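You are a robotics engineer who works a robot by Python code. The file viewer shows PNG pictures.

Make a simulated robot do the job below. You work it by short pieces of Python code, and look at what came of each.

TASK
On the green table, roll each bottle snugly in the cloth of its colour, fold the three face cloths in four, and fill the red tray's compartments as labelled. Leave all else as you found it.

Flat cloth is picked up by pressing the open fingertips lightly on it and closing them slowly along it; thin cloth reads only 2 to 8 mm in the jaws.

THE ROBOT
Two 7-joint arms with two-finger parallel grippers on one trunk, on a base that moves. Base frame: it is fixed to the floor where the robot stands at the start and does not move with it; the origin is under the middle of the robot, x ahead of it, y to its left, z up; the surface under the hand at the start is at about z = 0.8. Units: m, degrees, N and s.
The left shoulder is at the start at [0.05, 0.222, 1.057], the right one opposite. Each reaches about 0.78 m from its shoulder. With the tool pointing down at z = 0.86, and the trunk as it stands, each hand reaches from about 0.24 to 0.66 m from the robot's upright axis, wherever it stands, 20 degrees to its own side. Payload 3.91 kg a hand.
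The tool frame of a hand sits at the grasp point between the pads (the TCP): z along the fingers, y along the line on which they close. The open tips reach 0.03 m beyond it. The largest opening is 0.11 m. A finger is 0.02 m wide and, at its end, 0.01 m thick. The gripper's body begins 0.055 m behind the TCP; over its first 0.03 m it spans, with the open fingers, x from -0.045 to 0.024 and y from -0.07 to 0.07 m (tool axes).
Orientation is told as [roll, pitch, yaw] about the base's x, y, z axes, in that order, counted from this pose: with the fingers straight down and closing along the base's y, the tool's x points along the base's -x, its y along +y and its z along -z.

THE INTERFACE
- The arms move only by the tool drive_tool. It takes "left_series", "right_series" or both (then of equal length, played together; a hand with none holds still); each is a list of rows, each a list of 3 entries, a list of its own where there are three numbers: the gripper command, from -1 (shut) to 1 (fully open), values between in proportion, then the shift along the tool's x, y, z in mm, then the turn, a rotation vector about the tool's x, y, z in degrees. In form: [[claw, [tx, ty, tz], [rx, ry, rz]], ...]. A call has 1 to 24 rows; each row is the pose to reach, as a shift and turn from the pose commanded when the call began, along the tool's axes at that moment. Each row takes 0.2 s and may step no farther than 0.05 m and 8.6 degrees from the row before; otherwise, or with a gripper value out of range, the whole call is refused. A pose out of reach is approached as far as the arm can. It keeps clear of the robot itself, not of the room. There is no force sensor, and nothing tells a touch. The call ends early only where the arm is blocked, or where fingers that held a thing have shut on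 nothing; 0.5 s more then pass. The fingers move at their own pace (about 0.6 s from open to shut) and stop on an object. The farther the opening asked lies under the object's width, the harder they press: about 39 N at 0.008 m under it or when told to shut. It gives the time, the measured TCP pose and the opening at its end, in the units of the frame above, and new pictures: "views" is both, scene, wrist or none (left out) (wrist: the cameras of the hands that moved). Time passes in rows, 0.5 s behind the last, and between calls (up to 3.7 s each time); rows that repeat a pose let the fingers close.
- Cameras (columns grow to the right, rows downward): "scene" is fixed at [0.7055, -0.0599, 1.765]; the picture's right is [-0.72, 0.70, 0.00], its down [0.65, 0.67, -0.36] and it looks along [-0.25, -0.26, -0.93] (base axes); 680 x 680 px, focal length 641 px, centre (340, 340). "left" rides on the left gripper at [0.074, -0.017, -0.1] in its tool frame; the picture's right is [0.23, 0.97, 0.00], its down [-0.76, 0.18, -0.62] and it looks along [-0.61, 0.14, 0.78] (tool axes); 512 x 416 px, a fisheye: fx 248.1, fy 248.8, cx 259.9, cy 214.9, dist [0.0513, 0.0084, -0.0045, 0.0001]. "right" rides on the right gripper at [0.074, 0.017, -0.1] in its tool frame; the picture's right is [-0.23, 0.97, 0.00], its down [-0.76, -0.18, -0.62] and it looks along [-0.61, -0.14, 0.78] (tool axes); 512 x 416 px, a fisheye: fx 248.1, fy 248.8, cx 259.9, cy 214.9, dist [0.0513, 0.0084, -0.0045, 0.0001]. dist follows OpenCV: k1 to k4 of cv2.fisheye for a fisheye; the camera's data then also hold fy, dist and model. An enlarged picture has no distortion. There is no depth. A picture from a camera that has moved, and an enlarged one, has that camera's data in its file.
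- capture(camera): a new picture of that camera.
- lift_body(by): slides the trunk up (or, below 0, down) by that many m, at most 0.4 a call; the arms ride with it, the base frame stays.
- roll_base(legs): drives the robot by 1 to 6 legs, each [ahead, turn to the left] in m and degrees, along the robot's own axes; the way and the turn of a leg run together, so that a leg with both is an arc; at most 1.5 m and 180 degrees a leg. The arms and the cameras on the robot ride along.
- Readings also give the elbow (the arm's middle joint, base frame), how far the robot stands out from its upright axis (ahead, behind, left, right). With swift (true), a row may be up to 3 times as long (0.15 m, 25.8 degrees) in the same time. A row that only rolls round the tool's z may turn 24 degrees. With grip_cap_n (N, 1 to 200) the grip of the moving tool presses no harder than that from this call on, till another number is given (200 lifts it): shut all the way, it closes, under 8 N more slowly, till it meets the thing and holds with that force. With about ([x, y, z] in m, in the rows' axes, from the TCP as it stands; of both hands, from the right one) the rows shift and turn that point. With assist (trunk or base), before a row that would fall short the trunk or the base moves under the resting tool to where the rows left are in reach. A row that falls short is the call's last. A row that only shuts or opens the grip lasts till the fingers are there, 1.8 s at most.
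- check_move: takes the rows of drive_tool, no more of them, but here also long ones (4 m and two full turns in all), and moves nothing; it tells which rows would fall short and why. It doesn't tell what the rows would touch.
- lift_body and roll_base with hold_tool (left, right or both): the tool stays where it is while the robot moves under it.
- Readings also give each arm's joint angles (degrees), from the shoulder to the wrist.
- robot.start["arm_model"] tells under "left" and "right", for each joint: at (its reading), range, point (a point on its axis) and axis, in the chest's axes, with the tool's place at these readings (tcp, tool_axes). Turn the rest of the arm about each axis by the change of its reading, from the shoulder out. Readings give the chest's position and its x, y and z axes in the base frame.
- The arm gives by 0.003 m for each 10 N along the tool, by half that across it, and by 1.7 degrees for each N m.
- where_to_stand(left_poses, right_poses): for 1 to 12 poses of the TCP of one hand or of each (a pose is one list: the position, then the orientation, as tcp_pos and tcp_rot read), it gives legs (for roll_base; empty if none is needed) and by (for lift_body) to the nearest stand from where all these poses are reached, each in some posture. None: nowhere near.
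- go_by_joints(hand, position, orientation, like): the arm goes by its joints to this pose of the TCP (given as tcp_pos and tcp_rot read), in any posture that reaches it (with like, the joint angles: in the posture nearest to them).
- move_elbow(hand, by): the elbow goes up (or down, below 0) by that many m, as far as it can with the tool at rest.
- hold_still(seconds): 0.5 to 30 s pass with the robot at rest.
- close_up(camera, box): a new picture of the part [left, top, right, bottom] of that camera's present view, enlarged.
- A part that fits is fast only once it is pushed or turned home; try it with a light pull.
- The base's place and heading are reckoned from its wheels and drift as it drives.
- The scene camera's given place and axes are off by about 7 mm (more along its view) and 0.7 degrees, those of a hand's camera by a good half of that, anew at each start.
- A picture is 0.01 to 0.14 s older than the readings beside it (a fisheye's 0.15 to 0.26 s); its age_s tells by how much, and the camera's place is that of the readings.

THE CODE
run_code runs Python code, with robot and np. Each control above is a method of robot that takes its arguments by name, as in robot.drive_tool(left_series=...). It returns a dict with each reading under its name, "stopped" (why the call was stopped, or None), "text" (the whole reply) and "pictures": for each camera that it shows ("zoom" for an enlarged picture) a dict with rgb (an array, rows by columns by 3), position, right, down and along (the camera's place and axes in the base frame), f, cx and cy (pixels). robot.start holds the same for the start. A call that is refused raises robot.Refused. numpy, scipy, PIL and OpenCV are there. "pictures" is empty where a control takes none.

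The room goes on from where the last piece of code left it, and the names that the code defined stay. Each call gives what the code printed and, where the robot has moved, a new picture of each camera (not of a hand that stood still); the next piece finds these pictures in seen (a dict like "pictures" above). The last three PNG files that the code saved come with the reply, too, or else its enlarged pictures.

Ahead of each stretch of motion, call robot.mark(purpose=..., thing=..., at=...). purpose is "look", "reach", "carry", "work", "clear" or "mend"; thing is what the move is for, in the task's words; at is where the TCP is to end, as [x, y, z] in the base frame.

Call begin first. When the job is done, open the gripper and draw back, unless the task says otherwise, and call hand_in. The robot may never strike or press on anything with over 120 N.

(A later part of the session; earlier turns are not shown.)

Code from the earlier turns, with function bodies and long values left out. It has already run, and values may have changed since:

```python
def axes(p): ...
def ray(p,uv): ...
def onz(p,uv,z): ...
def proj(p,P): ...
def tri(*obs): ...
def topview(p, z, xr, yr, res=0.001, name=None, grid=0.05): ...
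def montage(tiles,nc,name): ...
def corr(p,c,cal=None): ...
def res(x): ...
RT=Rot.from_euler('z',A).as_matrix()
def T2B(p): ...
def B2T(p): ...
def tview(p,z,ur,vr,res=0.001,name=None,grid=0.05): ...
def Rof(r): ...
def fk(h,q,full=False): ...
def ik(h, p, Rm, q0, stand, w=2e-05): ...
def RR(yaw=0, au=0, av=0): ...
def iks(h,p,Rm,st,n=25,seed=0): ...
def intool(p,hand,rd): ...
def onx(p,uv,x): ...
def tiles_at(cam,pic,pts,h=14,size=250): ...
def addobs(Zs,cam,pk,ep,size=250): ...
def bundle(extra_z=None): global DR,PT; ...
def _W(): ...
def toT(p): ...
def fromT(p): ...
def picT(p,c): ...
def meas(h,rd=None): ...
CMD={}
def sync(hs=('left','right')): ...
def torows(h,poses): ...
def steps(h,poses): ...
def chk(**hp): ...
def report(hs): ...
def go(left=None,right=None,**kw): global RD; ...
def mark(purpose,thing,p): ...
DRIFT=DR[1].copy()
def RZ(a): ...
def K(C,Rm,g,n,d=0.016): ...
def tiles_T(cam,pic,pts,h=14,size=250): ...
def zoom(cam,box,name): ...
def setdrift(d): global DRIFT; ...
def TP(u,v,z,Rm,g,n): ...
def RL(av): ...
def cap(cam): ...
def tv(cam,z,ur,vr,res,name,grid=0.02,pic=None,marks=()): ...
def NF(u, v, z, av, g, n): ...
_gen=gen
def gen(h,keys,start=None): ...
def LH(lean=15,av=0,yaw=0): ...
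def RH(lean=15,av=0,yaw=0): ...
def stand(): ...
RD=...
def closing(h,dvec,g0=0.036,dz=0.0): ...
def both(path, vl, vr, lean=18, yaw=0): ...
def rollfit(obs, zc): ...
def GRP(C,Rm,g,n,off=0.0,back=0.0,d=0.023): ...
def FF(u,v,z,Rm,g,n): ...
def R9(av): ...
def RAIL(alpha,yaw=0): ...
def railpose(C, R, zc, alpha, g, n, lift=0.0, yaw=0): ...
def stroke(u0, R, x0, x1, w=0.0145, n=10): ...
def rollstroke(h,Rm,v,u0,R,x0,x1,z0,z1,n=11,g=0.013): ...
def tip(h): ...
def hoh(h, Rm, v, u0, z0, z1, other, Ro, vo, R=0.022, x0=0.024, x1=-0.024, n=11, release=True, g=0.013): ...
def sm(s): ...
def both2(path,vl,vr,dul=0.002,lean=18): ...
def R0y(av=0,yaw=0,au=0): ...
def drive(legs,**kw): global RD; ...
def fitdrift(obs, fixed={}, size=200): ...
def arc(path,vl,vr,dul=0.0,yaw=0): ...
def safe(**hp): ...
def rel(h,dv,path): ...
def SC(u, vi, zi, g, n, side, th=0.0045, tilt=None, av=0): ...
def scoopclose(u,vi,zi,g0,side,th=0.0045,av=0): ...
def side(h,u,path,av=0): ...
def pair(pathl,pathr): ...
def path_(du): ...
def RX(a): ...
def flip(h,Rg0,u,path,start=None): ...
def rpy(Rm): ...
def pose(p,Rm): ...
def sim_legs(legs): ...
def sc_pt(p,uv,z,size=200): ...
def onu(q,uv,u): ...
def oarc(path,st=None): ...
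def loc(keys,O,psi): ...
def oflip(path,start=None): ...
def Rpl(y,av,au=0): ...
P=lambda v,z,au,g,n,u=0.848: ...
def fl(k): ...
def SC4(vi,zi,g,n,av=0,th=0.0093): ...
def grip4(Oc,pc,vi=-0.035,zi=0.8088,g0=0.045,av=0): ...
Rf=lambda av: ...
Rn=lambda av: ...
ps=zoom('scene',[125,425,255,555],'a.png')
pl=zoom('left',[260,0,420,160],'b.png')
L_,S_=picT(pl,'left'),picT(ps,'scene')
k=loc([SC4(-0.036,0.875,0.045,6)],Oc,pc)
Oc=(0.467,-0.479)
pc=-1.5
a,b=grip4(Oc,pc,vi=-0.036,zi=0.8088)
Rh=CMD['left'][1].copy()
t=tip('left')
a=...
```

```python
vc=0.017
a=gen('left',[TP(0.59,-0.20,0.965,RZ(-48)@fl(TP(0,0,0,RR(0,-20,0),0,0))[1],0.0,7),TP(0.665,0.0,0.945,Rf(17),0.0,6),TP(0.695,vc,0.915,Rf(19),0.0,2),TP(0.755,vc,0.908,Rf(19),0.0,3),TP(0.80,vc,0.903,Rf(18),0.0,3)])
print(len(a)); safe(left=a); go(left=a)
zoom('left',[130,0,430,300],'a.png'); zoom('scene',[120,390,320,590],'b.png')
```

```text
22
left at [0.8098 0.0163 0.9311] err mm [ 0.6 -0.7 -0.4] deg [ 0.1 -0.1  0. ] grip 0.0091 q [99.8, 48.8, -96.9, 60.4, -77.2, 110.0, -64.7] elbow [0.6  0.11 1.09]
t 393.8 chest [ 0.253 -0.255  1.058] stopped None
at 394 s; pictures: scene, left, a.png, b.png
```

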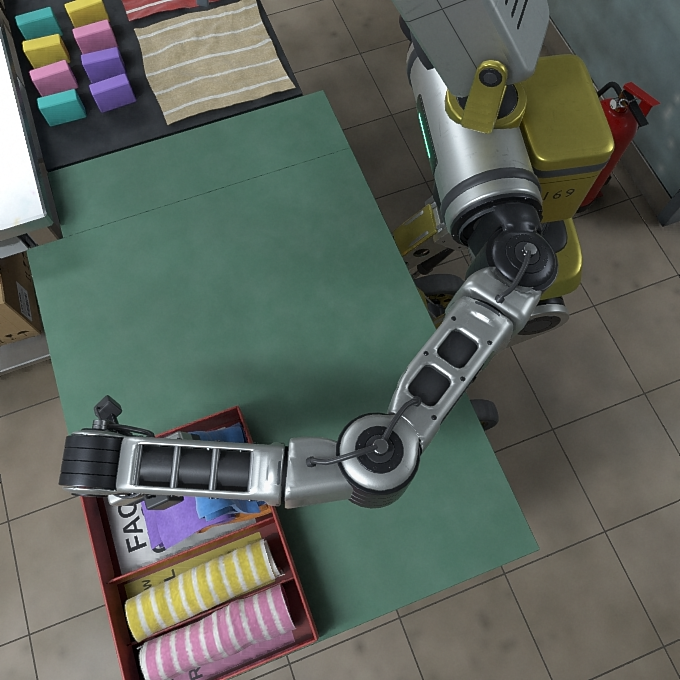

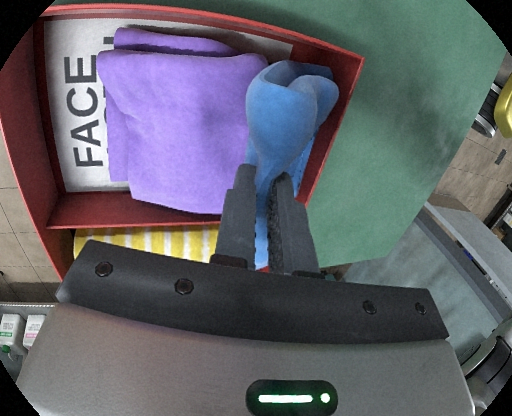

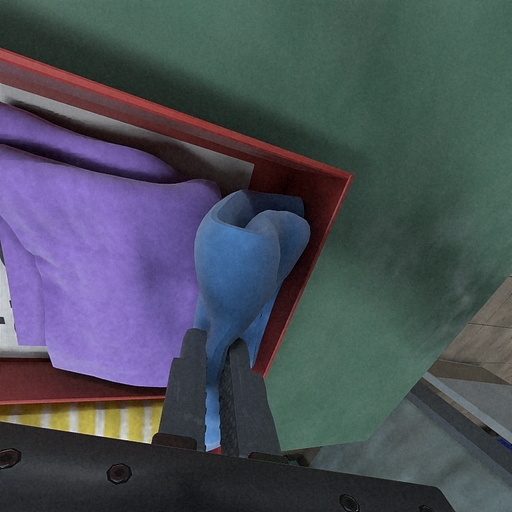

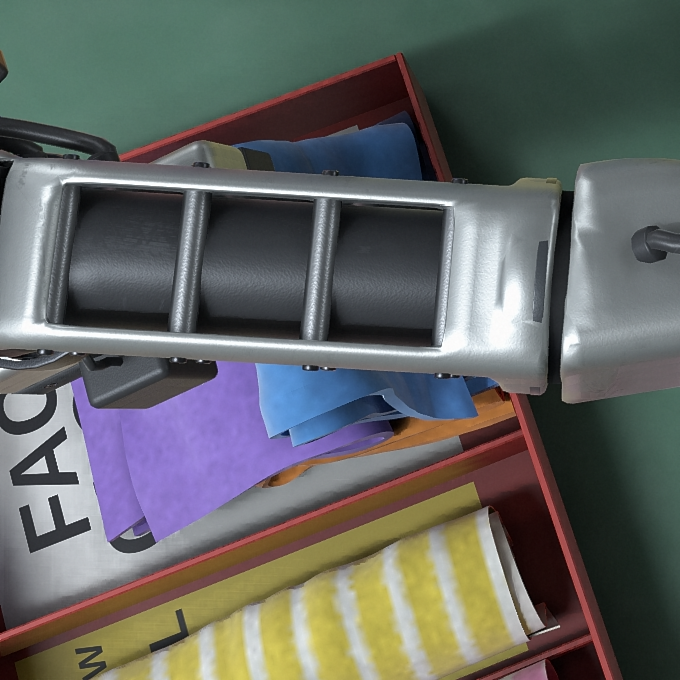

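```python
vc=0.019
a=gen('left',[TP(0.835,vc,0.914,Rf(14),0.0,3),TP(0.870,vc,0.905,Rf(9),0.0,3),TP(0.888,vc,0.882,Rf(6),0.0,2),TP(0.893,vc,0.862,Rf(5),0.0,2)])
safe(left=a); go(left=a)
zoom('left',[130,0,430,300],'a.png'); zoom('scene',[100,410,280,590],'b.png')
```

```text
left at [0.8958 0.0187 0.892 ] err mm [ 0.2 -0.3  0.1] deg [0.2 0.  0.1] grip 0.0091 q [94.6, 37.2, -96.4, 37.2, -84.1, 95.6, -77.7] elbow [0.63 0.06 1.08]
t 396.4 chest [ 0.253 -0.255  1.058] stopped None
at 396 s; pictures: scene, left, a.png, b.png
```

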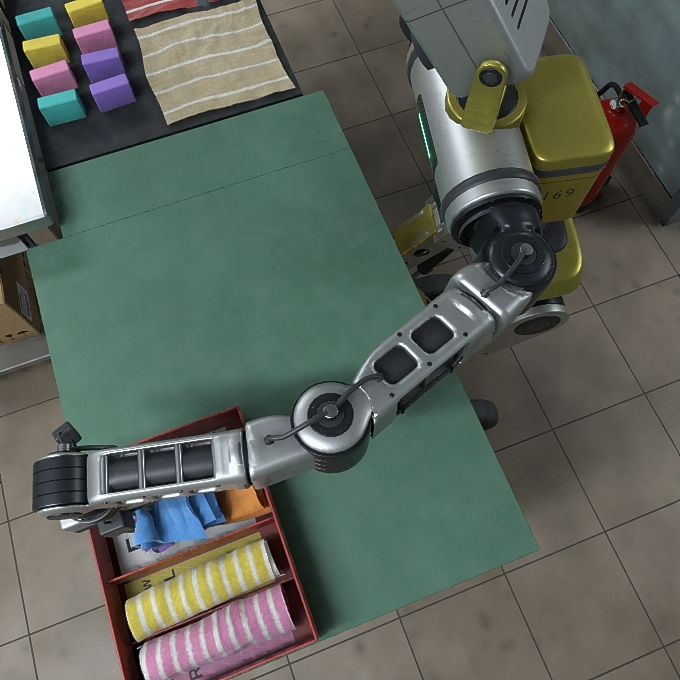

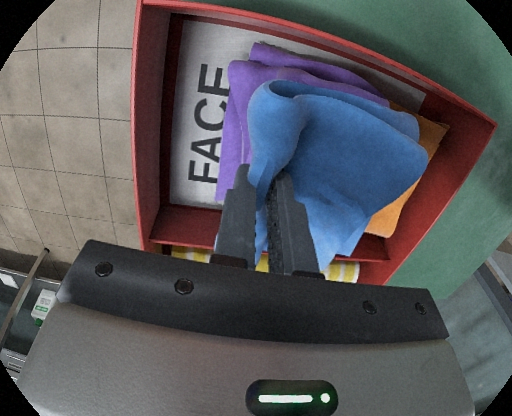

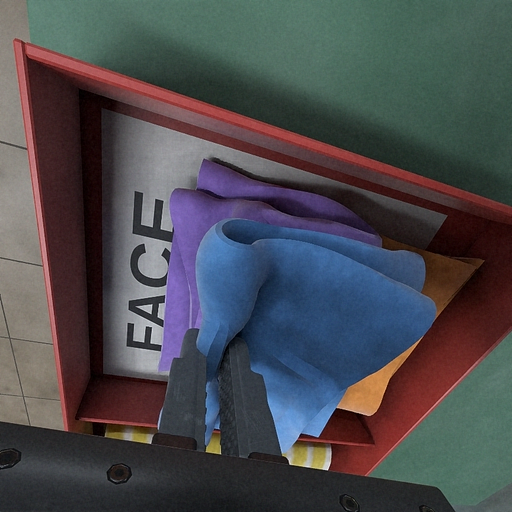

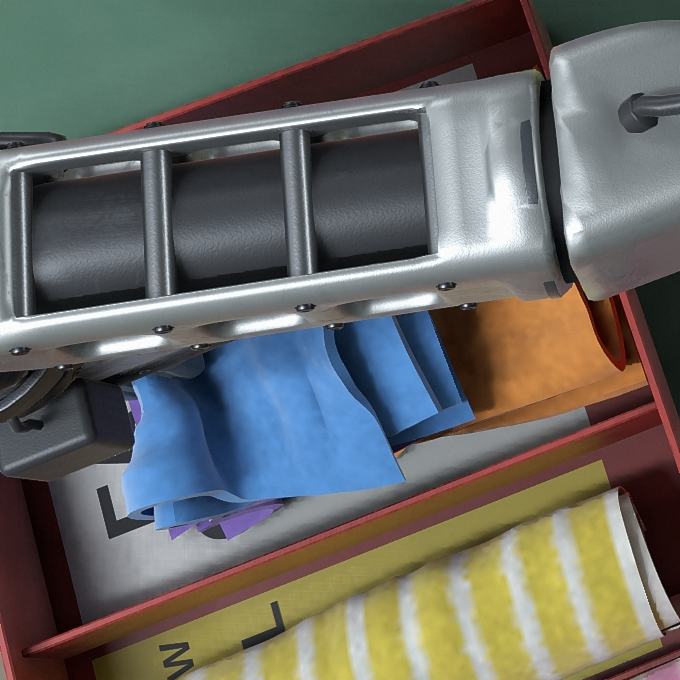

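```python
b=_gen('left',[TP(0.894,vc,0.857,Rf(4),0.0,1),TP(0.898,vc,0.857,Rf(3),0.020,1),TP(0.906,vc,0.858,Rf(0),0.038,2),TP(0.906,vc,0.858,Rf(0),0.038,1),TP(0.908,vc,0.89,Rf(-2),0.042,3),TP(0.87,-0.06,0.945,Rf(-5),0.045,4)])
safe(left=b)
mark('clear','blue face cloth',b[-1][0])
go(left=b)
pl=zoom('left',[170,100,400,330],'a.png'); ps=zoom('scene',[110,420,270,580],'b.png')
```

```text
left at [ 0.8673 -0.0602  0.9751] err mm [-0.1 -0.2  0.2] deg [ 0.  -0.1  0.1] grip 0.0442 q [105.3, 43.0, -95.8, 66.1, -84.6, 94.6, -54.8] elbow [0.61 0.09 1.12]
t 399.2 chest [ 0.253 -0.255  1.059] stopped None
at 399 s; pictures: scene, left, a.png, b.png
```

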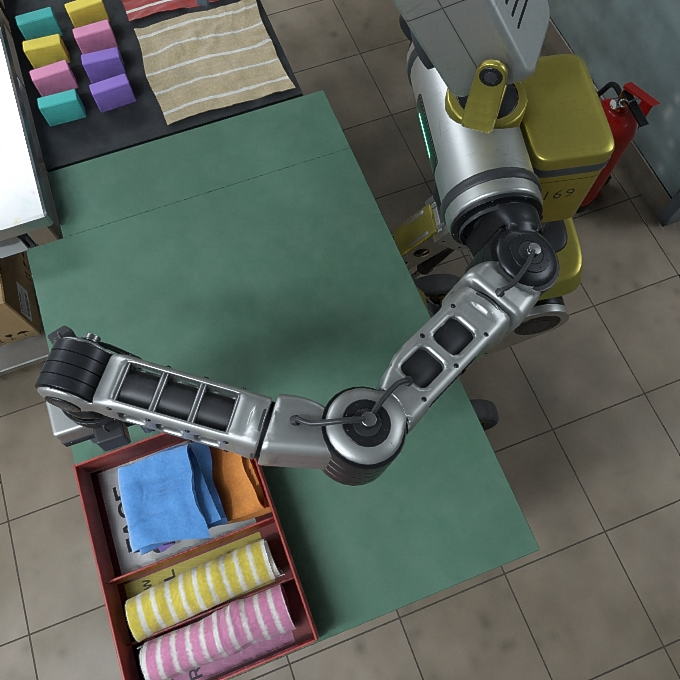

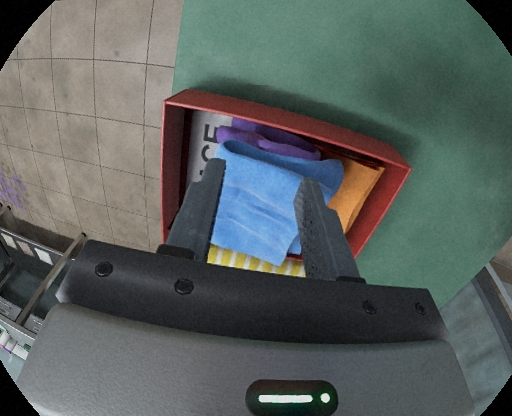

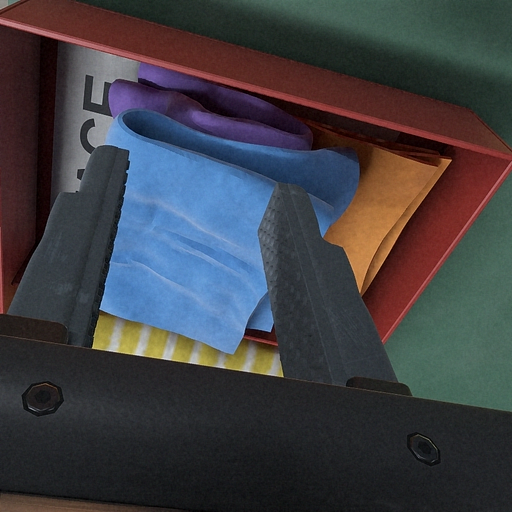

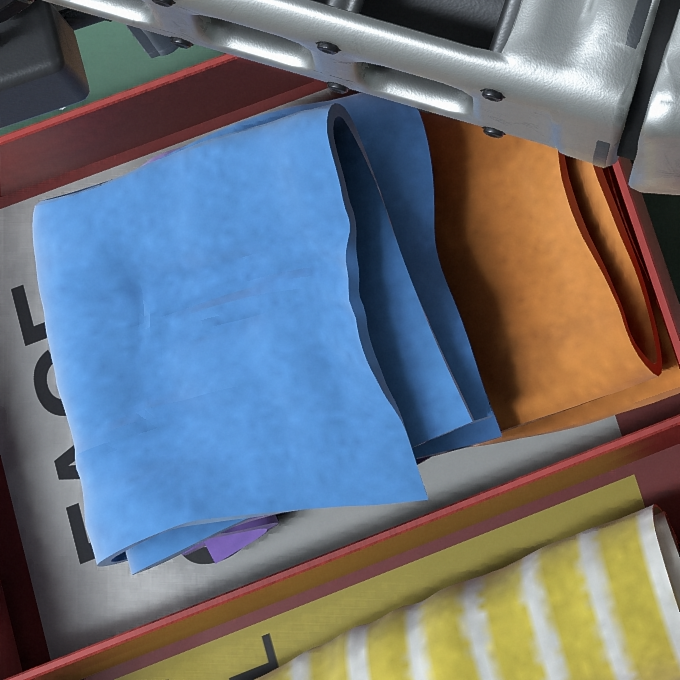

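```python
pl=zoom('left',[205,130,355,280],'a.png')
tv('scene',0.86,(0.72,0.98),(-0.09,0.12),0.0004,'c.png',grid=0.02)
```

```text
at 399 s; pictures: a.png, c.png
```

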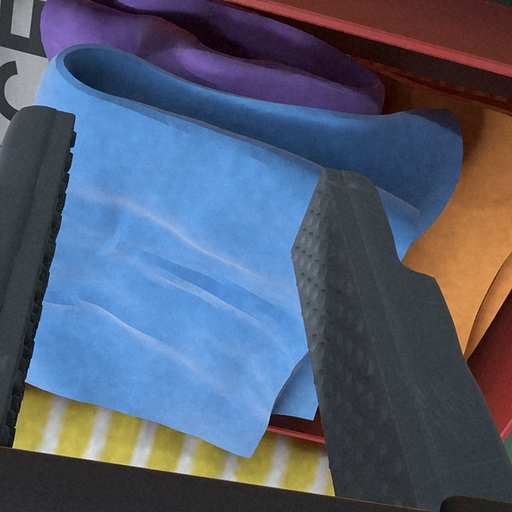

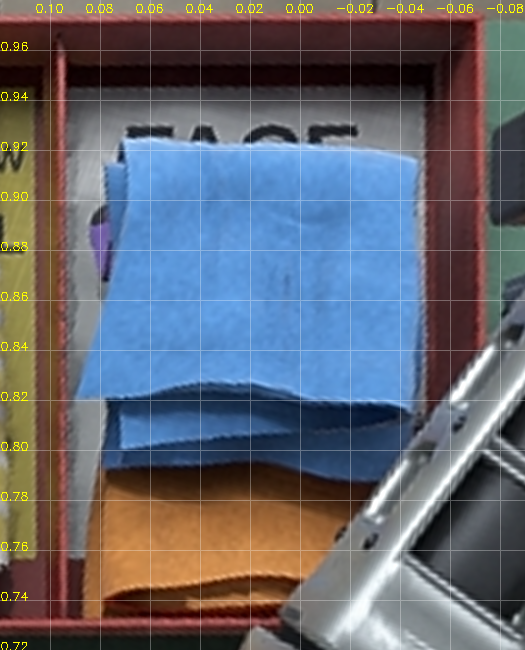

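```python
L_,S_=picT(pl,'left'),picT(ps,'scene')
for n,a_,b_ in [('top L corner',(251,458),(428,498)),('2nd corner',(313,418),(472,421)),('alt 2nd',(313,418),(488,417)),('alt bottom',(313,418),(500,437)),('crease R',(60,55),(36,207)),('bottom tube',(462,125),(421,108)),('top tube',(420,210),(338,106))]:
    print(n,tri((L_,a_),(S_,b_)))
zoom('scene',[175,435,235,535],'a.png')
```

```text
top L corner (array([0.8171, 0.0914, 0.8724]), [0.0013, 0.0013])
2nd corner (array([0.7986, 0.0723, 0.8633]), [0.0012, 0.0012])
alt 2nd (array([0.7957, 0.0735, 0.8611]), [0.001, 0.001])
alt bottom (array([0.7941, 0.0796, 0.8552]), [0.0003, 0.0003])
crease R (array([ 0.9117, -0.0436,  0.8661]), [0.0021, 0.0021])
bottom tube (array([ 0.7876, -0.0401,  0.8345]), [0.0025, 0.0025])
top tube (array([ 0.807 , -0.0354,  0.8866]), [0.0017, 0.0017])
at 399 s; pictures: a.png
```

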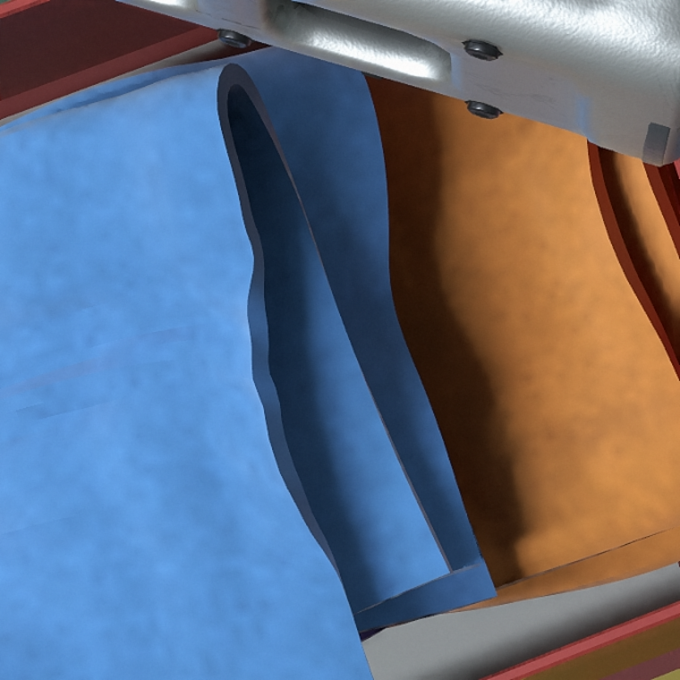

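```python
a=gen('left',[TP(0.80,-0.01,0.94,Rf(-28),0.036,4),TP(0.785,0.03,0.908,Rf(-45),0.036,4)])
safe(left=a)
mark('mend','blue face cloth',[0.818,0.03,0.891]); go(left=a)
pl=zoom('left',[200,60,400,260],'a.png'); ps=zoom('scene',[150,435,260,545],'b.png')
```

```text
left at [0.7635 0.0297 0.9285] err mm [-0.3 -0.3 -0.7] deg [-0.  -0.1 -0.1] grip 0.0361 q [100.3, 90.4, -99.4, 128.4, -127.0, 63.6, -30.9] elbow [0.43 0.24 1.06]
t 401.1 chest [ 0.253 -0.255  1.059] stopped None
at 401 s; pictures: scene, left, a.png, b.png
```

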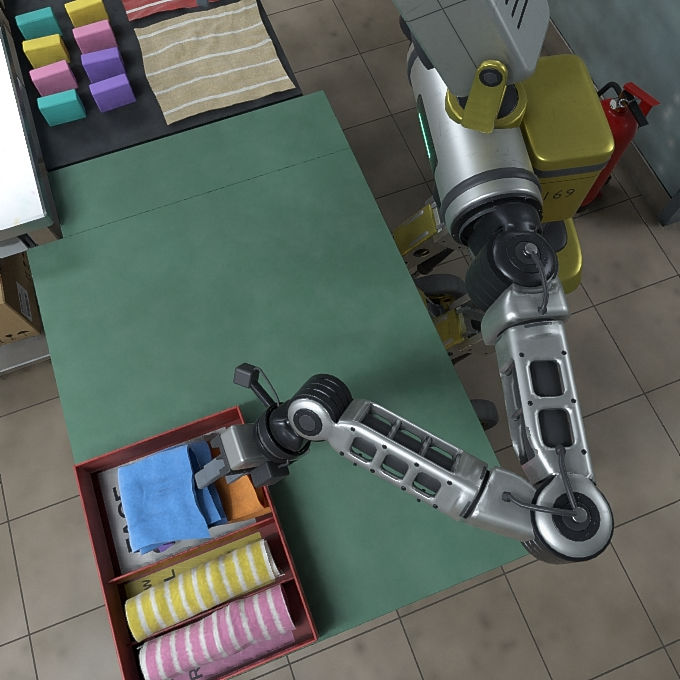

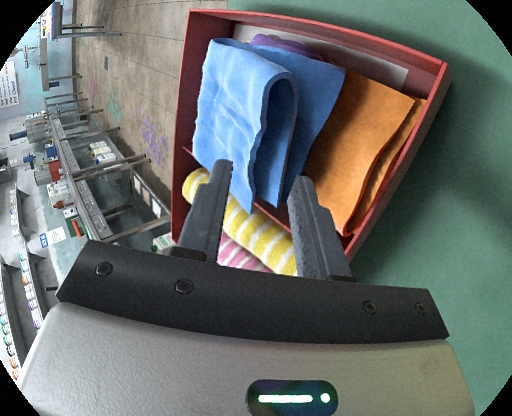

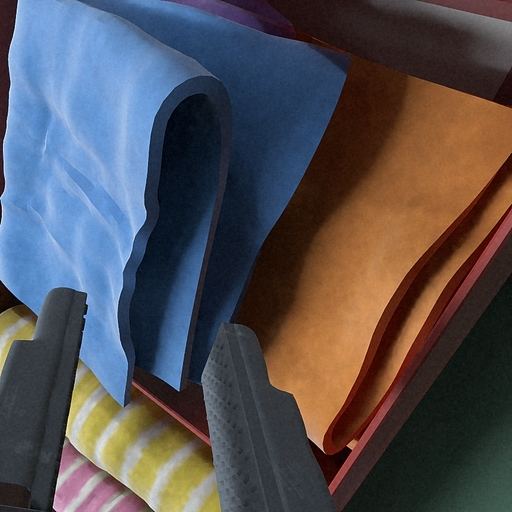

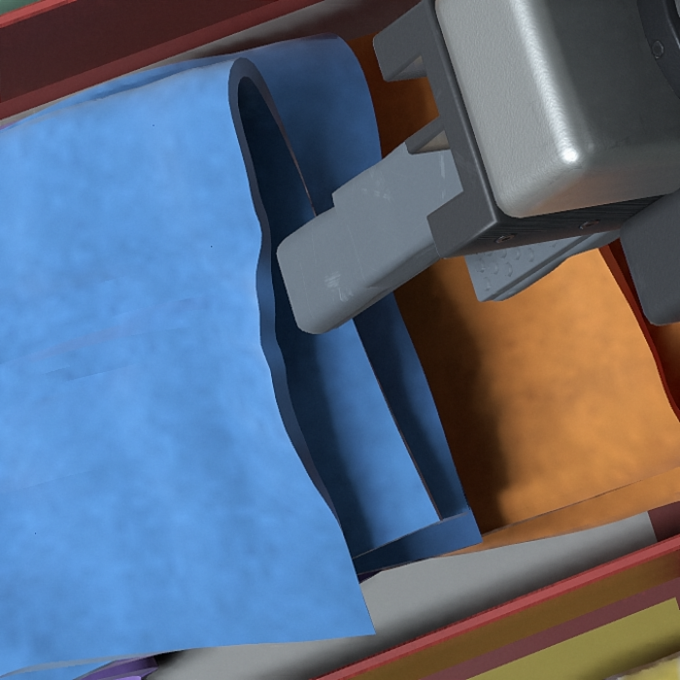

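```python
L_,S_=picT(pl,'left'),picT(ps,'scene')
def dens(P,n=30):
    P=np.array(P,float); return np.vstack([np.linspace(a,b,n,endpoint=False) for a,b in zip(P,P[1:])]+[P[-1:]])
def curve(A,B):
    B=dens(B); out=[]
    for a_ in A:
        r=[tri((L_,a_),(S_,b_)) for b_ in B]; i=int(np.argmin([x[1][0] for x in r])); out.append(np.r_[r[i][0],r[i][1][0]])
    return np.round(out,4)
print(curve([(124,407),(127,370),(121,335),(119,310),(124,275),(135,240),(146,215),(147,180),(151,135),(160,105)],[(374,634),(352,560),(330,510),(300,460),(277,405),(262,345),(258,290),(262,240),(252,195),(237,140),(229,90)]))
print(curve([(182,391),(188,350),(197,290),(207,240),(217,180),(221,130)],[(440,519),(420,470),(385,390),(355,322),(315,212),(290,150),(265,95)]))
print(curve([(235,315),(250,265),(290,205),(325,135),(348,65)],[(482,543),(465,490),(430,400),(395,295),(381,160),(372,90),(345,40)]))
```

```text
[[ 0.817   0.093   0.8698  0.0023]
 [ 0.8195  0.0777  0.8679  0.0001]
 [ 0.8211  0.0592  0.8751  0.    ]
 [ 0.823   0.0486  0.8774  0.    ]
 [ 0.8238  0.0346  0.878   0.0001]
 [ 0.8224  0.0207  0.878   0.    ]
 [ 0.8198  0.0109  0.8784  0.    ]
 [ 0.8152 -0.0021  0.887   0.    ]
 [ 0.8142 -0.0148  0.8906  0.    ]
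 [ 0.8134 -0.0225  0.8906  0.    ]]
[[ 0.7976  0.0734  0.861   0.0024]
 [ 0.8016  0.0598  0.8561  0.0001]
 [ 0.8043  0.034   0.8591  0.0001]
 [ 0.8057  0.0153  0.8607  0.    ]
 [ 0.8065 -0.0045  0.8643  0.0001]
 [ 0.8073 -0.0187  0.8688  0.0001]]
[[ 0.7972  0.0454  0.838   0.    ]
 [ 0.7977  0.024   0.8399  0.0001]
 [ 0.7964  0.0016  0.8305  0.    ]
 [ 0.7909 -0.0231  0.8371  0.0001]
 [ 0.7912 -0.0417  0.8398  0.0001]]
at 401 s; pictures: none, as the robot has not moved
```

```python
R45=Rf(-45); nn=np.array([np.sin(np.pi/4),0,np.cos(np.pi/4)]); ax=R45[:,2]; print(ax)
def LP(u,z,g,n,back=0.0,v=0.034,gc=None): return TP(*(np.array([u,v,z])+nn*(g if gc is None else gc)/2-back*ax),R45,g,n)
a=_gen('left',[LP(0.831,0.8635,0.034,2,back=0.03),LP(0.831,0.8635,0.032,3)])
b=[LP(0.831,0.8635,g,0)[:3] for g in (0.026,0.020,0.014)]+[LP(0.831,0.8635,0.0,0,gc=0.005)[:3]]*3
safe(left=a+b); go(left=a)
zoom('left',[200,100,340,240],'a.png')
go(left=b,grip_cap_n=20)
zoom('left',[200,100,340,240],'b.png'); zoom('scene',[110,420,270,580],'c.png')
```

```text
[ 0.7071  0.     -0.7071]
left at [0.8209 0.0332 0.8959] err mm [-0.2 -0.8 -0.1] deg [-0.  -0.1 -0.1] grip 0.033 q [95.0, 81.8, -101.2, 115.0, -129.7, 55.4, -30.8] elbow [0.47 0.22 1.06]
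t 402.6 chest [ 0.253 -0.255  1.059] stopped None
left at [0.8116 0.0339 0.8857] err mm [ 0.  -0.1 -0.8] deg [-0.  -0.1 -0.1] grip 0.0 q [93.7, 83.1, -101.8, 116.9, -132.1, 54.7, -28.7] elbow [0.46 0.23 1.06]
t 403.9 chest [ 0.253 -0.255  1.059] stopped None
at 404 s; pictures: scene, left, a.png, b.png, c.png
```

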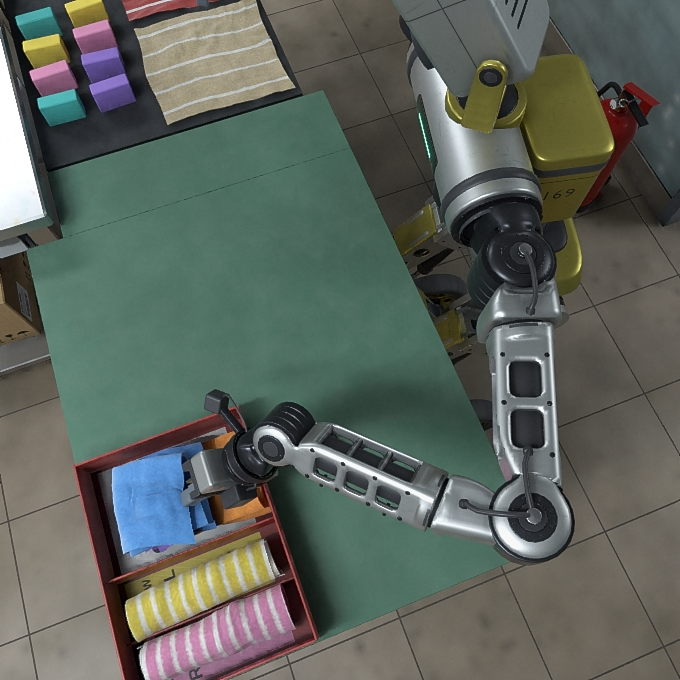

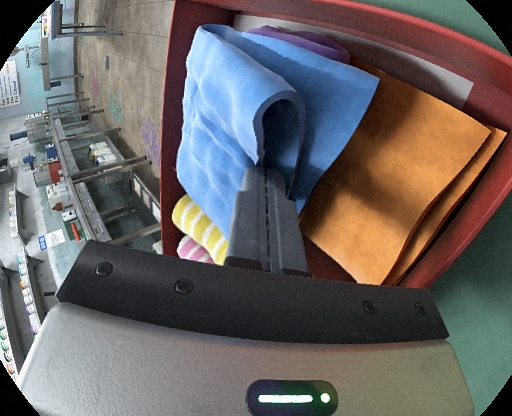

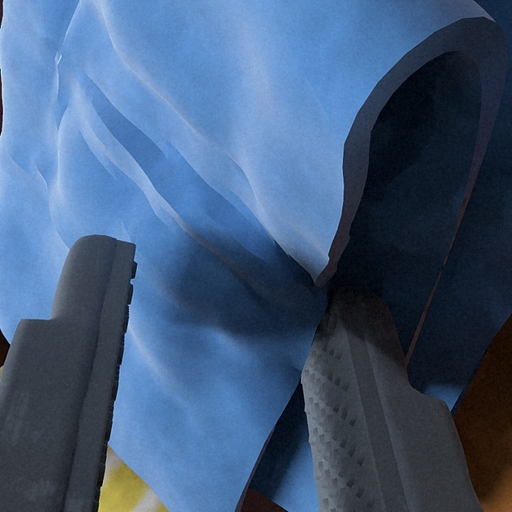

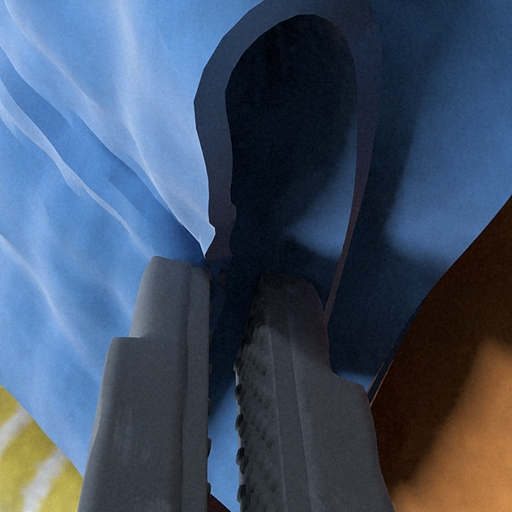

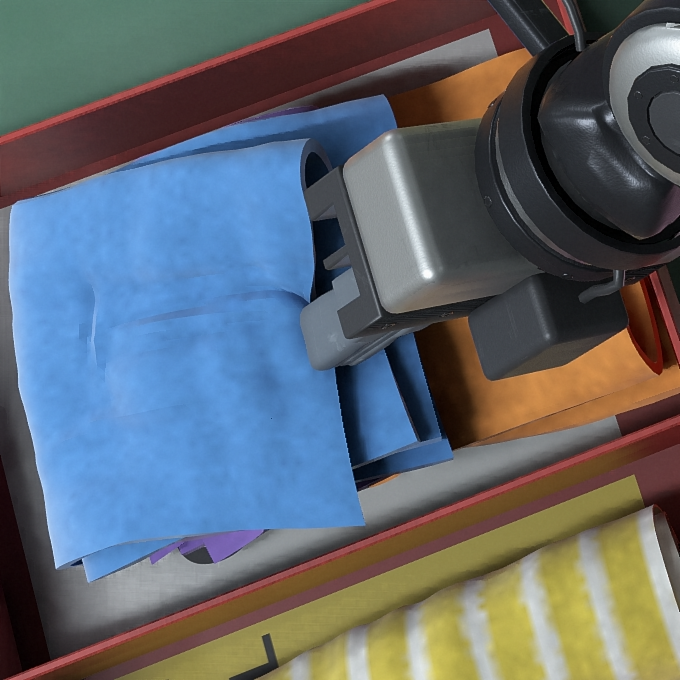

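```python
pl=zoom('left',[170,20,390,240],'a.png'); ps=zoom('scene',[140,435,250,565],'b.png'); tv('scene',0.865,(0.72,0.98),(-0.09,0.12),0.0004,'c.png',grid=0.02)
```

```text
at 404 s; pictures: a.png, b.png, c.png
```

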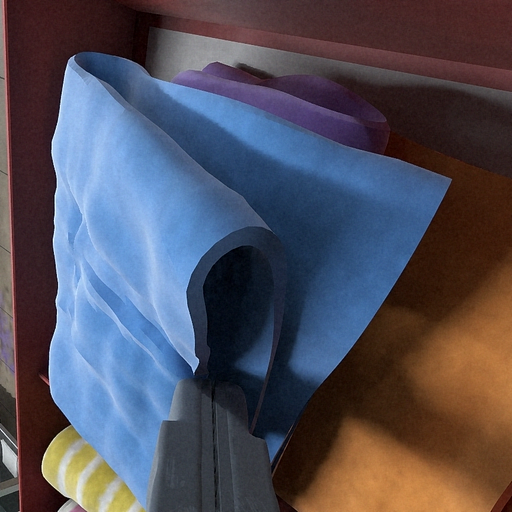

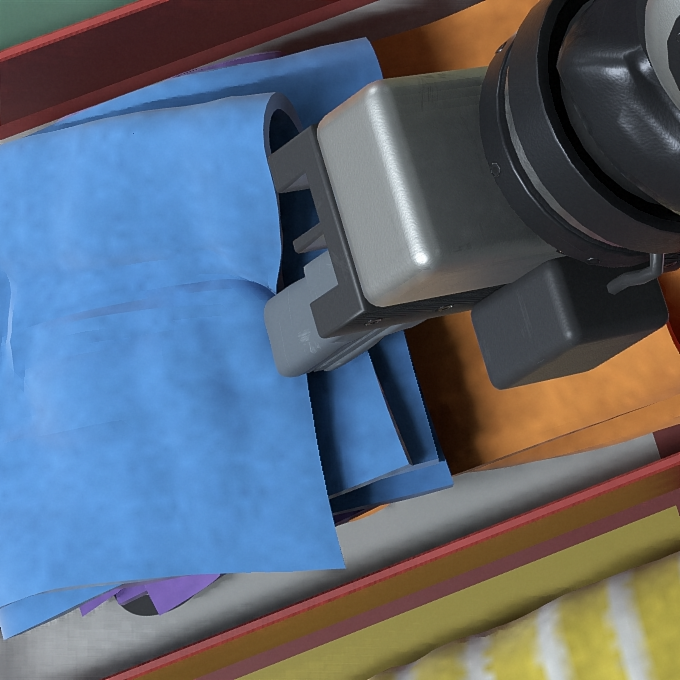

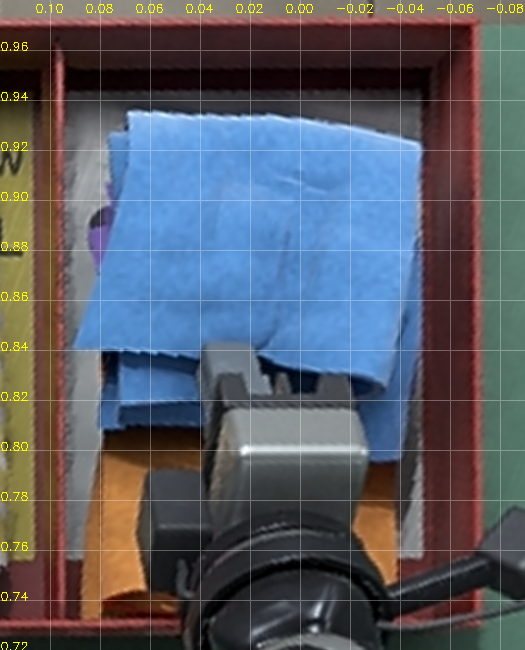

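```python
def LQ(u,v,z,tl,g,n,gc=None):
    Rm=Rf(-tl); n_=np.array([np.cos(np.radians(tl)),0,np.sin(np.radians(tl))])
    return TP(*(np.array([u,v,z])+n_*(g if gc is None else gc)/2),Rm,g,n)
a=_gen('left',[LQ(0.812,0.033,0.878,47,0.0,2,gc=0.005),LQ(0.800,0.0,0.882,55,0.032,3)])
safe(left=a)
mark('mend','blue face cloth',[0.815,0.0,0.895]); go(left=a)
pl=zoom('left',[190,60,370,240],'a.png'); ps=zoom('scene',[140,435,250,565],'b.png')
```

```text
left at [ 0.7846 -0.0011  0.9122] err mm [ 0.  -1.1 -0.1] deg [-0.1 -0.3  0. ] grip 0.032 q [91.9, 84.6, -100.6, 129.5, -149.0, 59.4, -13.8] elbow [0.46 0.23 1.06]
t 405.7 chest [ 0.253 -0.255  1.059] stopped None
at 406 s; pictures: scene, left, a.png, b.png
```

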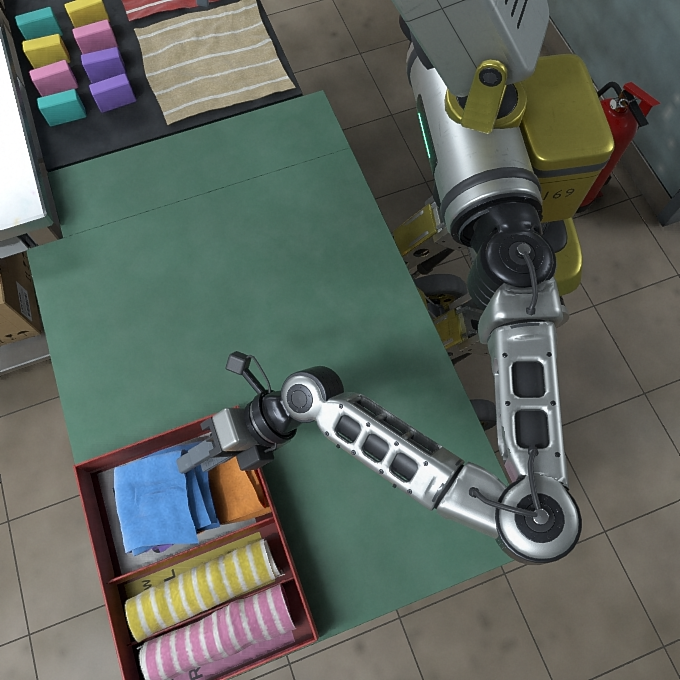

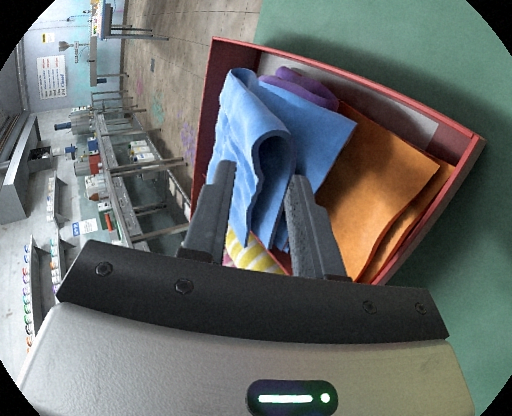

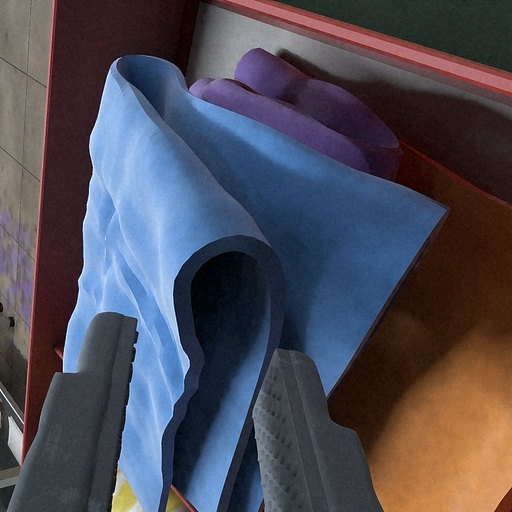

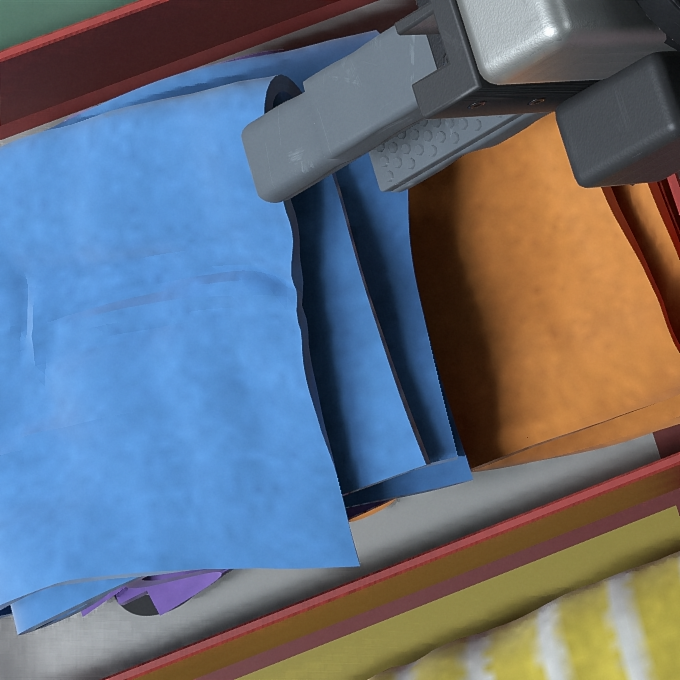

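```python
L_,S_=picT(pl,'left'),picT(ps,'scene')
pm,Rm=meas('left'); ty=Rm[:,1]*np.sign(Rm[2,1]); tipc=pm+0.03*Rm[:,2]
low=tipc-ty*RD['left_grip_width']/2
print('lower pad tip',low,'scene sees left corner at',onz(S_,(379,191),low[2]))
up=tipc+ty*(RD['left_grip_width']/2+0.006); print('upper tip',up,'scene',onz(S_,(243,135),up[2]),onz(S_,(264,200),up[2]))
print(curve([(160,510),(163,440),(176,405),(187,375),(183,340),(175,300),(180,268),(205,245)],[(359,566),(335,480),(312,400),(302,330),(294,270),(293,235),(285,200),(265,110),(268,85),(280,76)]))
print(curve([(218,510),(238,440),(255,390),(268,345),(272,300),(262,268)],[(427,462),(400,385),(365,285),(345,210),(333,175),(305,100),(295,88)]))
print(proj(L_,low))
```

```text
lower pad tip [ 0.8002 -0.0011  0.882 ] scene sees left corner at [0.8026 0.0061 0.882 ]
upper tip [ 0.8218 -0.0011  0.9132] scene [ 0.8266 -0.0124  0.9132] [0.826  0.0054 0.9132]
[[ 0.8363  0.0861  0.8683  0.0001]
 [ 0.8339  0.0464  0.8779  0.    ]
 [ 0.8316  0.03    0.8784  0.0001]
 [ 0.8296  0.0172  0.879   0.    ]
 [ 0.8254  0.0016  0.8875  0.    ]
 [ 0.8234 -0.0119  0.8949  0.0001]
 [ 0.8223 -0.0211  0.8966  0.0001]
 [ 0.8215 -0.0269  0.8914  0.    ]]
[[ 0.8139  0.0664  0.8627  0.0001]
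 [ 0.8153  0.0355  0.8635  0.0001]
 [ 0.8155  0.0159  0.8638  0.    ]
 [ 0.815  -0.0002  0.8657  0.    ]
 [ 0.8153 -0.0142  0.8697  0.0001]
 [ 0.8148 -0.0237  0.8776  0.    ]]
[258.2975 380.2806]
at 406 s; pictures: none, as the robot has not moved
```

```python
d=RT@np.array([0.0035,-0.0027,0]); setdrift([DRIFT[0]+d[0],DRIFT[1]+d[1],DRIFT[2]]); sync()
L_,S_=picT(pl,'left'),picT(ps,'scene')
top=curve([(160,510),(163,440),(176,405),(187,375),(183,340),(175,300),(180,268),(205,245)],[(359,566),(335,480),(312,400),(302,330),(294,270),(293,235),(285,200),(265,110),(268,85),(280,76)]); print(top)
print(curve([(218,510),(238,440),(255,390),(268,345),(272,300),(262,268)],[(427,462),(400,385),(365,285),(345,210),(333,175),(305,100),(295,88)]))
print(curve([(191,290),(197,340),(203,360),(193,395),(225,253)],[(345,490),(320,400),(310,330),(302,270),(300,235),(292,200),(274,110),(278,92),(284,88)]))
print(tip('left'), tri((L_,(447,210)),(S_,(377,33))))
```

```text
[[ 0.8355  0.0777  0.8723  0.0001]
 [ 0.8318  0.0378  0.8829  0.    ]
 [ 0.8293  0.0219  0.8837  0.    ]
 [ 0.8263  0.0089  0.8852  0.    ]
 [ 0.8243 -0.0045  0.8916  0.0001]
 [ 0.8223 -0.0174  0.8987  0.0001]
 [ 0.8197 -0.0262  0.901   0.0006]
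 [ 0.8215 -0.0295  0.8931  0.0016]]
[[ 0.8135  0.0581  0.8674  0.    ]
 [ 0.8148  0.0281  0.8684  0.    ]
 [ 0.8144  0.0089  0.8693  0.    ]
 [ 0.8146 -0.0059  0.8702  0.    ]
 [ 0.8149 -0.0194  0.8743  0.0001]
 [ 0.8158 -0.0278  0.8803  0.    ]]
[[ 0.8198 -0.0211  0.8967  0.    ]
 [ 0.8231 -0.0047  0.8879  0.0001]
 [ 0.8248  0.0035  0.8822  0.    ]
 [ 0.8275  0.0178  0.8797  0.    ]
 [ 0.8207 -0.0279  0.8872  0.0015]]
[ 0.8128 -0.0038  0.8951] (array([ 0.7979, -0.0473,  0.8425]), [0.002, 0.002])
at 406 s; pictures: none, as the robot has not moved
```

```python
Rx=RR(4,0,-12)
a=gen('left',[TP(0.808,0.0,0.925,RR(80,0,-46),0.04,2),TP(0.85,0.010,0.935,RR(40,0,-24),0.055,6),TP(0.893,0.014,0.908,Rx,0.060,5)])
b=gen('left',[TP(0.90,0.014,0.858,Rx,0.06,3),TP(0.86,0.014,0.858,Rx,0.06,3)],start=a[-1][:2])
print(len(a)); safe(left=a+b)
mark('mend','blue face cloth',a[-1][0]); go(left=a)
pl=zoom('left',[130,0,400,270],'a.png'); ps=zoom('scene',[100,430,240,570],'b.png')
```

```text
13
left at [0.8872 0.0141 0.9363] err mm [ 0.4  0.1 -1. ] deg [-0.1  0.5  0. ] grip 0.059 q [102.8, 53.2, -98.5, 69.0, -88.8, 84.2, -148.2] elbow [0.59 0.13 1.1 ]
t 408.8 chest [ 0.256 -0.257  1.058] stopped None
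at 409 s; pictures: scene, left, a.png, b.png
```

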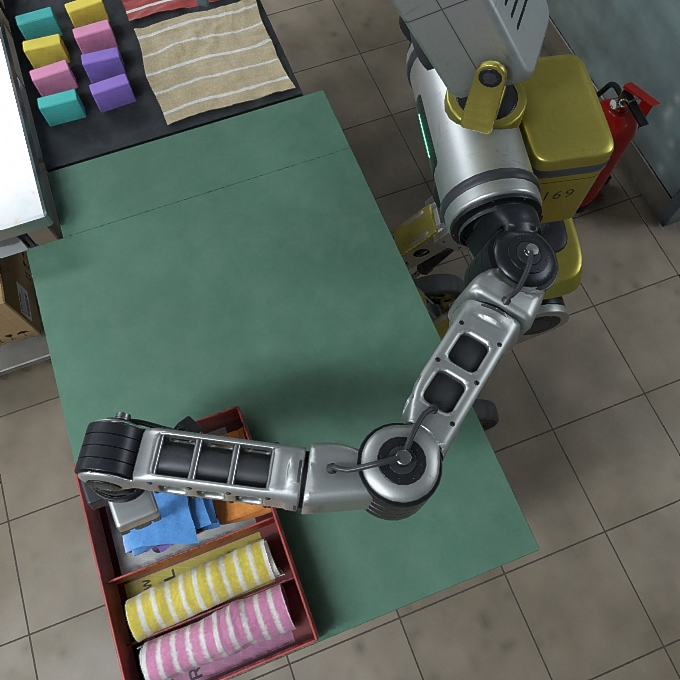

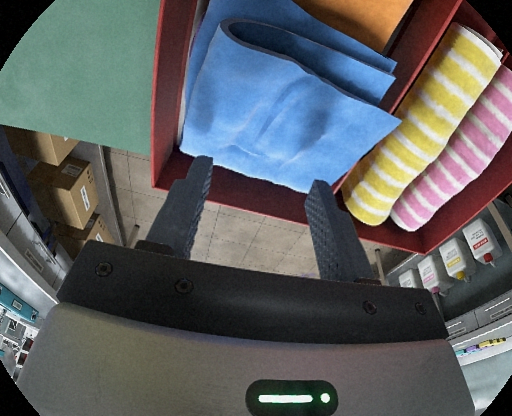

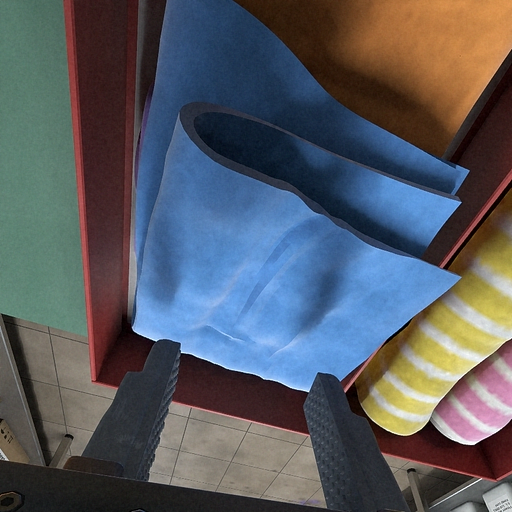

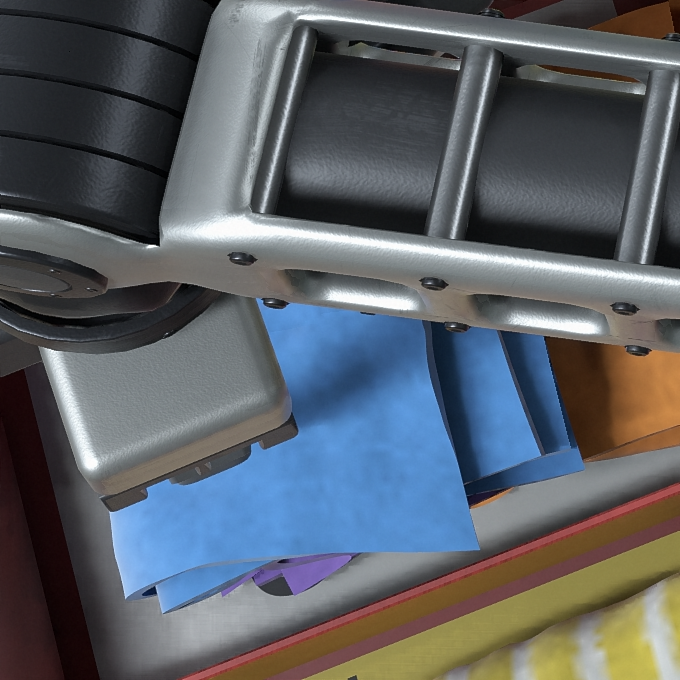

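```python
S_old=S_; L_old=L_
L_,S_=picT(pl,'left'),picT(ps,'scene')
for n,a_,b_ in [('top',(461,277),(480,549)),('2nd',(461,200),(542,455)),('bottom',(469,171),(584,469))]: print(n,tri((L_,a_),(S_,b_)))
print(curve([(430,305),(400,330),(370,355),(345,377)],[(480,549),(380,550),(290,556),(210,568),(150,585),(125,600)]))
print('wrinkle',tri((L_,(225,335)),(S_old,(30,300))))
print('crease R',tri((L_,(133,328)),(L_old,(122,58))),'tube end',tri((L_,(186,105)),(L_old,(225,237))))
```

```text
top (array([0.8367, 0.093 , 0.8707]), [0.0011, 0.0011])
2nd (array([0.8142, 0.0742, 0.8646]), [0.0009, 0.0009])
bottom (array([0.8071, 0.0794, 0.8466]), [0.0011, 0.0011])
[[0.8515 0.0875 0.8741 0.0002]
 [0.8666 0.0824 0.8755 0.    ]
 [0.8842 0.0771 0.8762 0.0001]
 [0.9021 0.073  0.8761 0.    ]]
wrinkle (array([0.8951, 0.0012, 0.8801]), [0.0009, 0.0009])
crease R (array([ 0.922 , -0.0485,  0.8617]), [0.0019, 0.0019]) tube end (array([ 0.8181, -0.0312,  0.89  ]), [0.0032, 0.0032])
at 409 s; pictures: none, as the robot has not moved
```

```python
a=gen('left',[TP(0.907,0.014,0.882,Rx,0.06,2),TP(0.904,0.014,0.861,Rx,0.06,3),TP(0.880,0.012,0.860,Rx,0.06,5)])
safe(left=a); mark('mend','blue face cloth',a[-1][0]); go(left=a)
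pl=zoom('left',[130,0,430,300],'a.png'); ps=zoom('scene',[100,430,240,570],'b.png')
```

```text
left at [0.8743 0.0128 0.8886] err mm [ 0.5  0.8 -0.7] deg [0.  0.3 0.2] grip 0.059 q [99.4, 56.4, -101.6, 75.5, -90.2, 77.6, -144.3] elbow [0.58 0.14 1.08]
t 411.1 chest [ 0.256 -0.258  1.059] stopped None
at 411 s; pictures: scene, left, a.png, b.png
```

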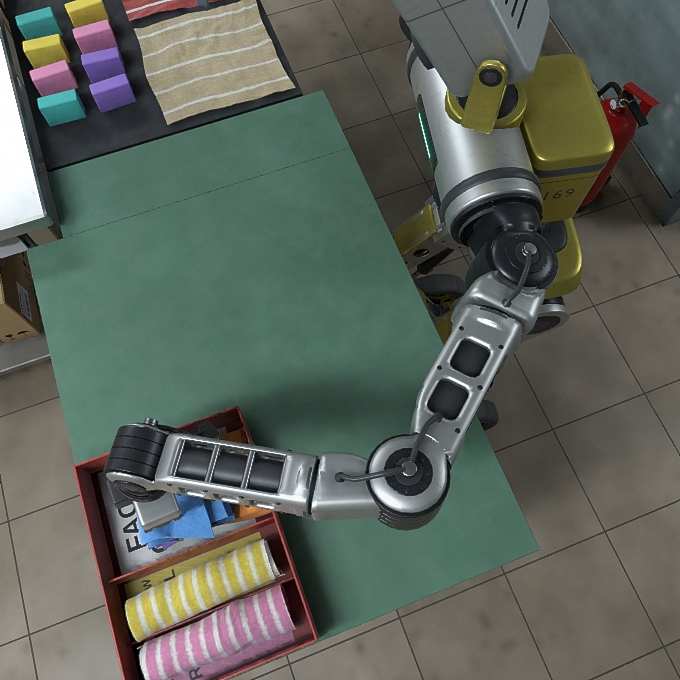

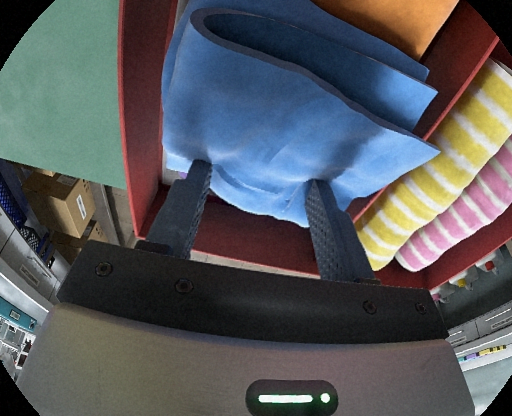

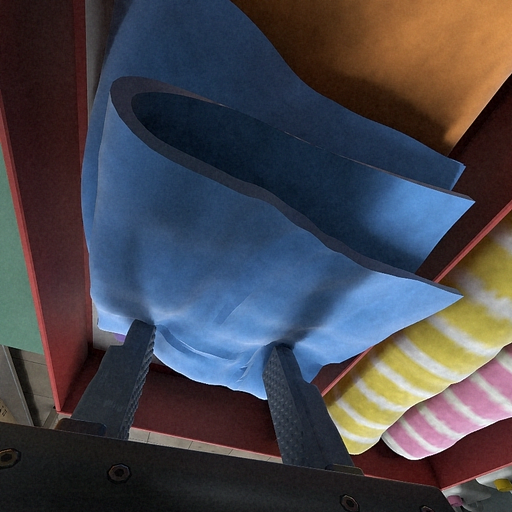

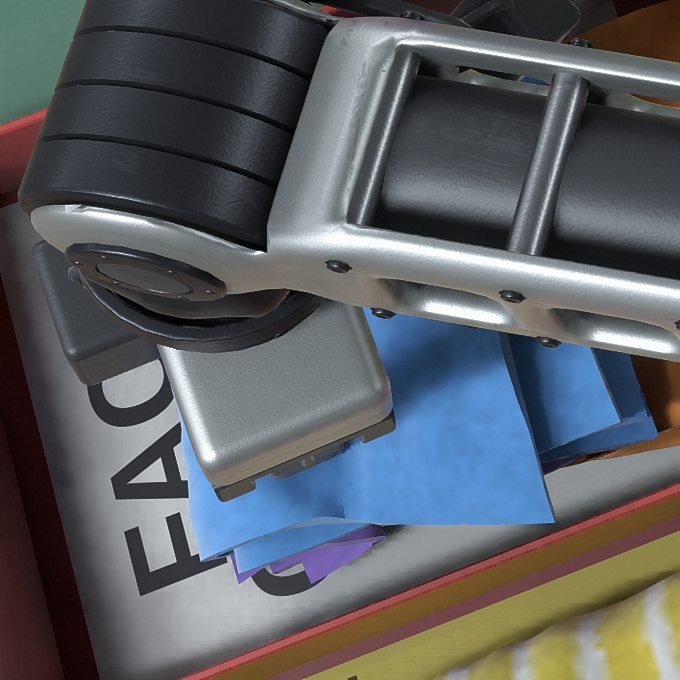

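```python
Rx2=RR(2,0,-12)
a=gen('left',[TP(0.858,0.012,0.863,Rx,0.06,3),TP(0.836,0.012,0.865,Rx2,0.06,4)])
safe(left=a); mark('mend','blue face cloth',a[-1][0]); go(left=a)
pl=zoom('left',[110,0,490,300],'a.png'); ps=zoom('scene',[140,420,290,570],'b.png')
```

```text
left at [0.8305 0.0128 0.8945] err mm [0.8 0.8 0.2] deg [ 0.   0.1 -0. ] grip 0.059 q [101.3, 64.0, -101.3, 89.5, -92.4, 79.6, -140.1] elbow [0.55 0.17 1.08]
t 413.1 chest [ 0.256 -0.257  1.059] stopped None
at 413 s; pictures: scene, left, a.png, b.png
```

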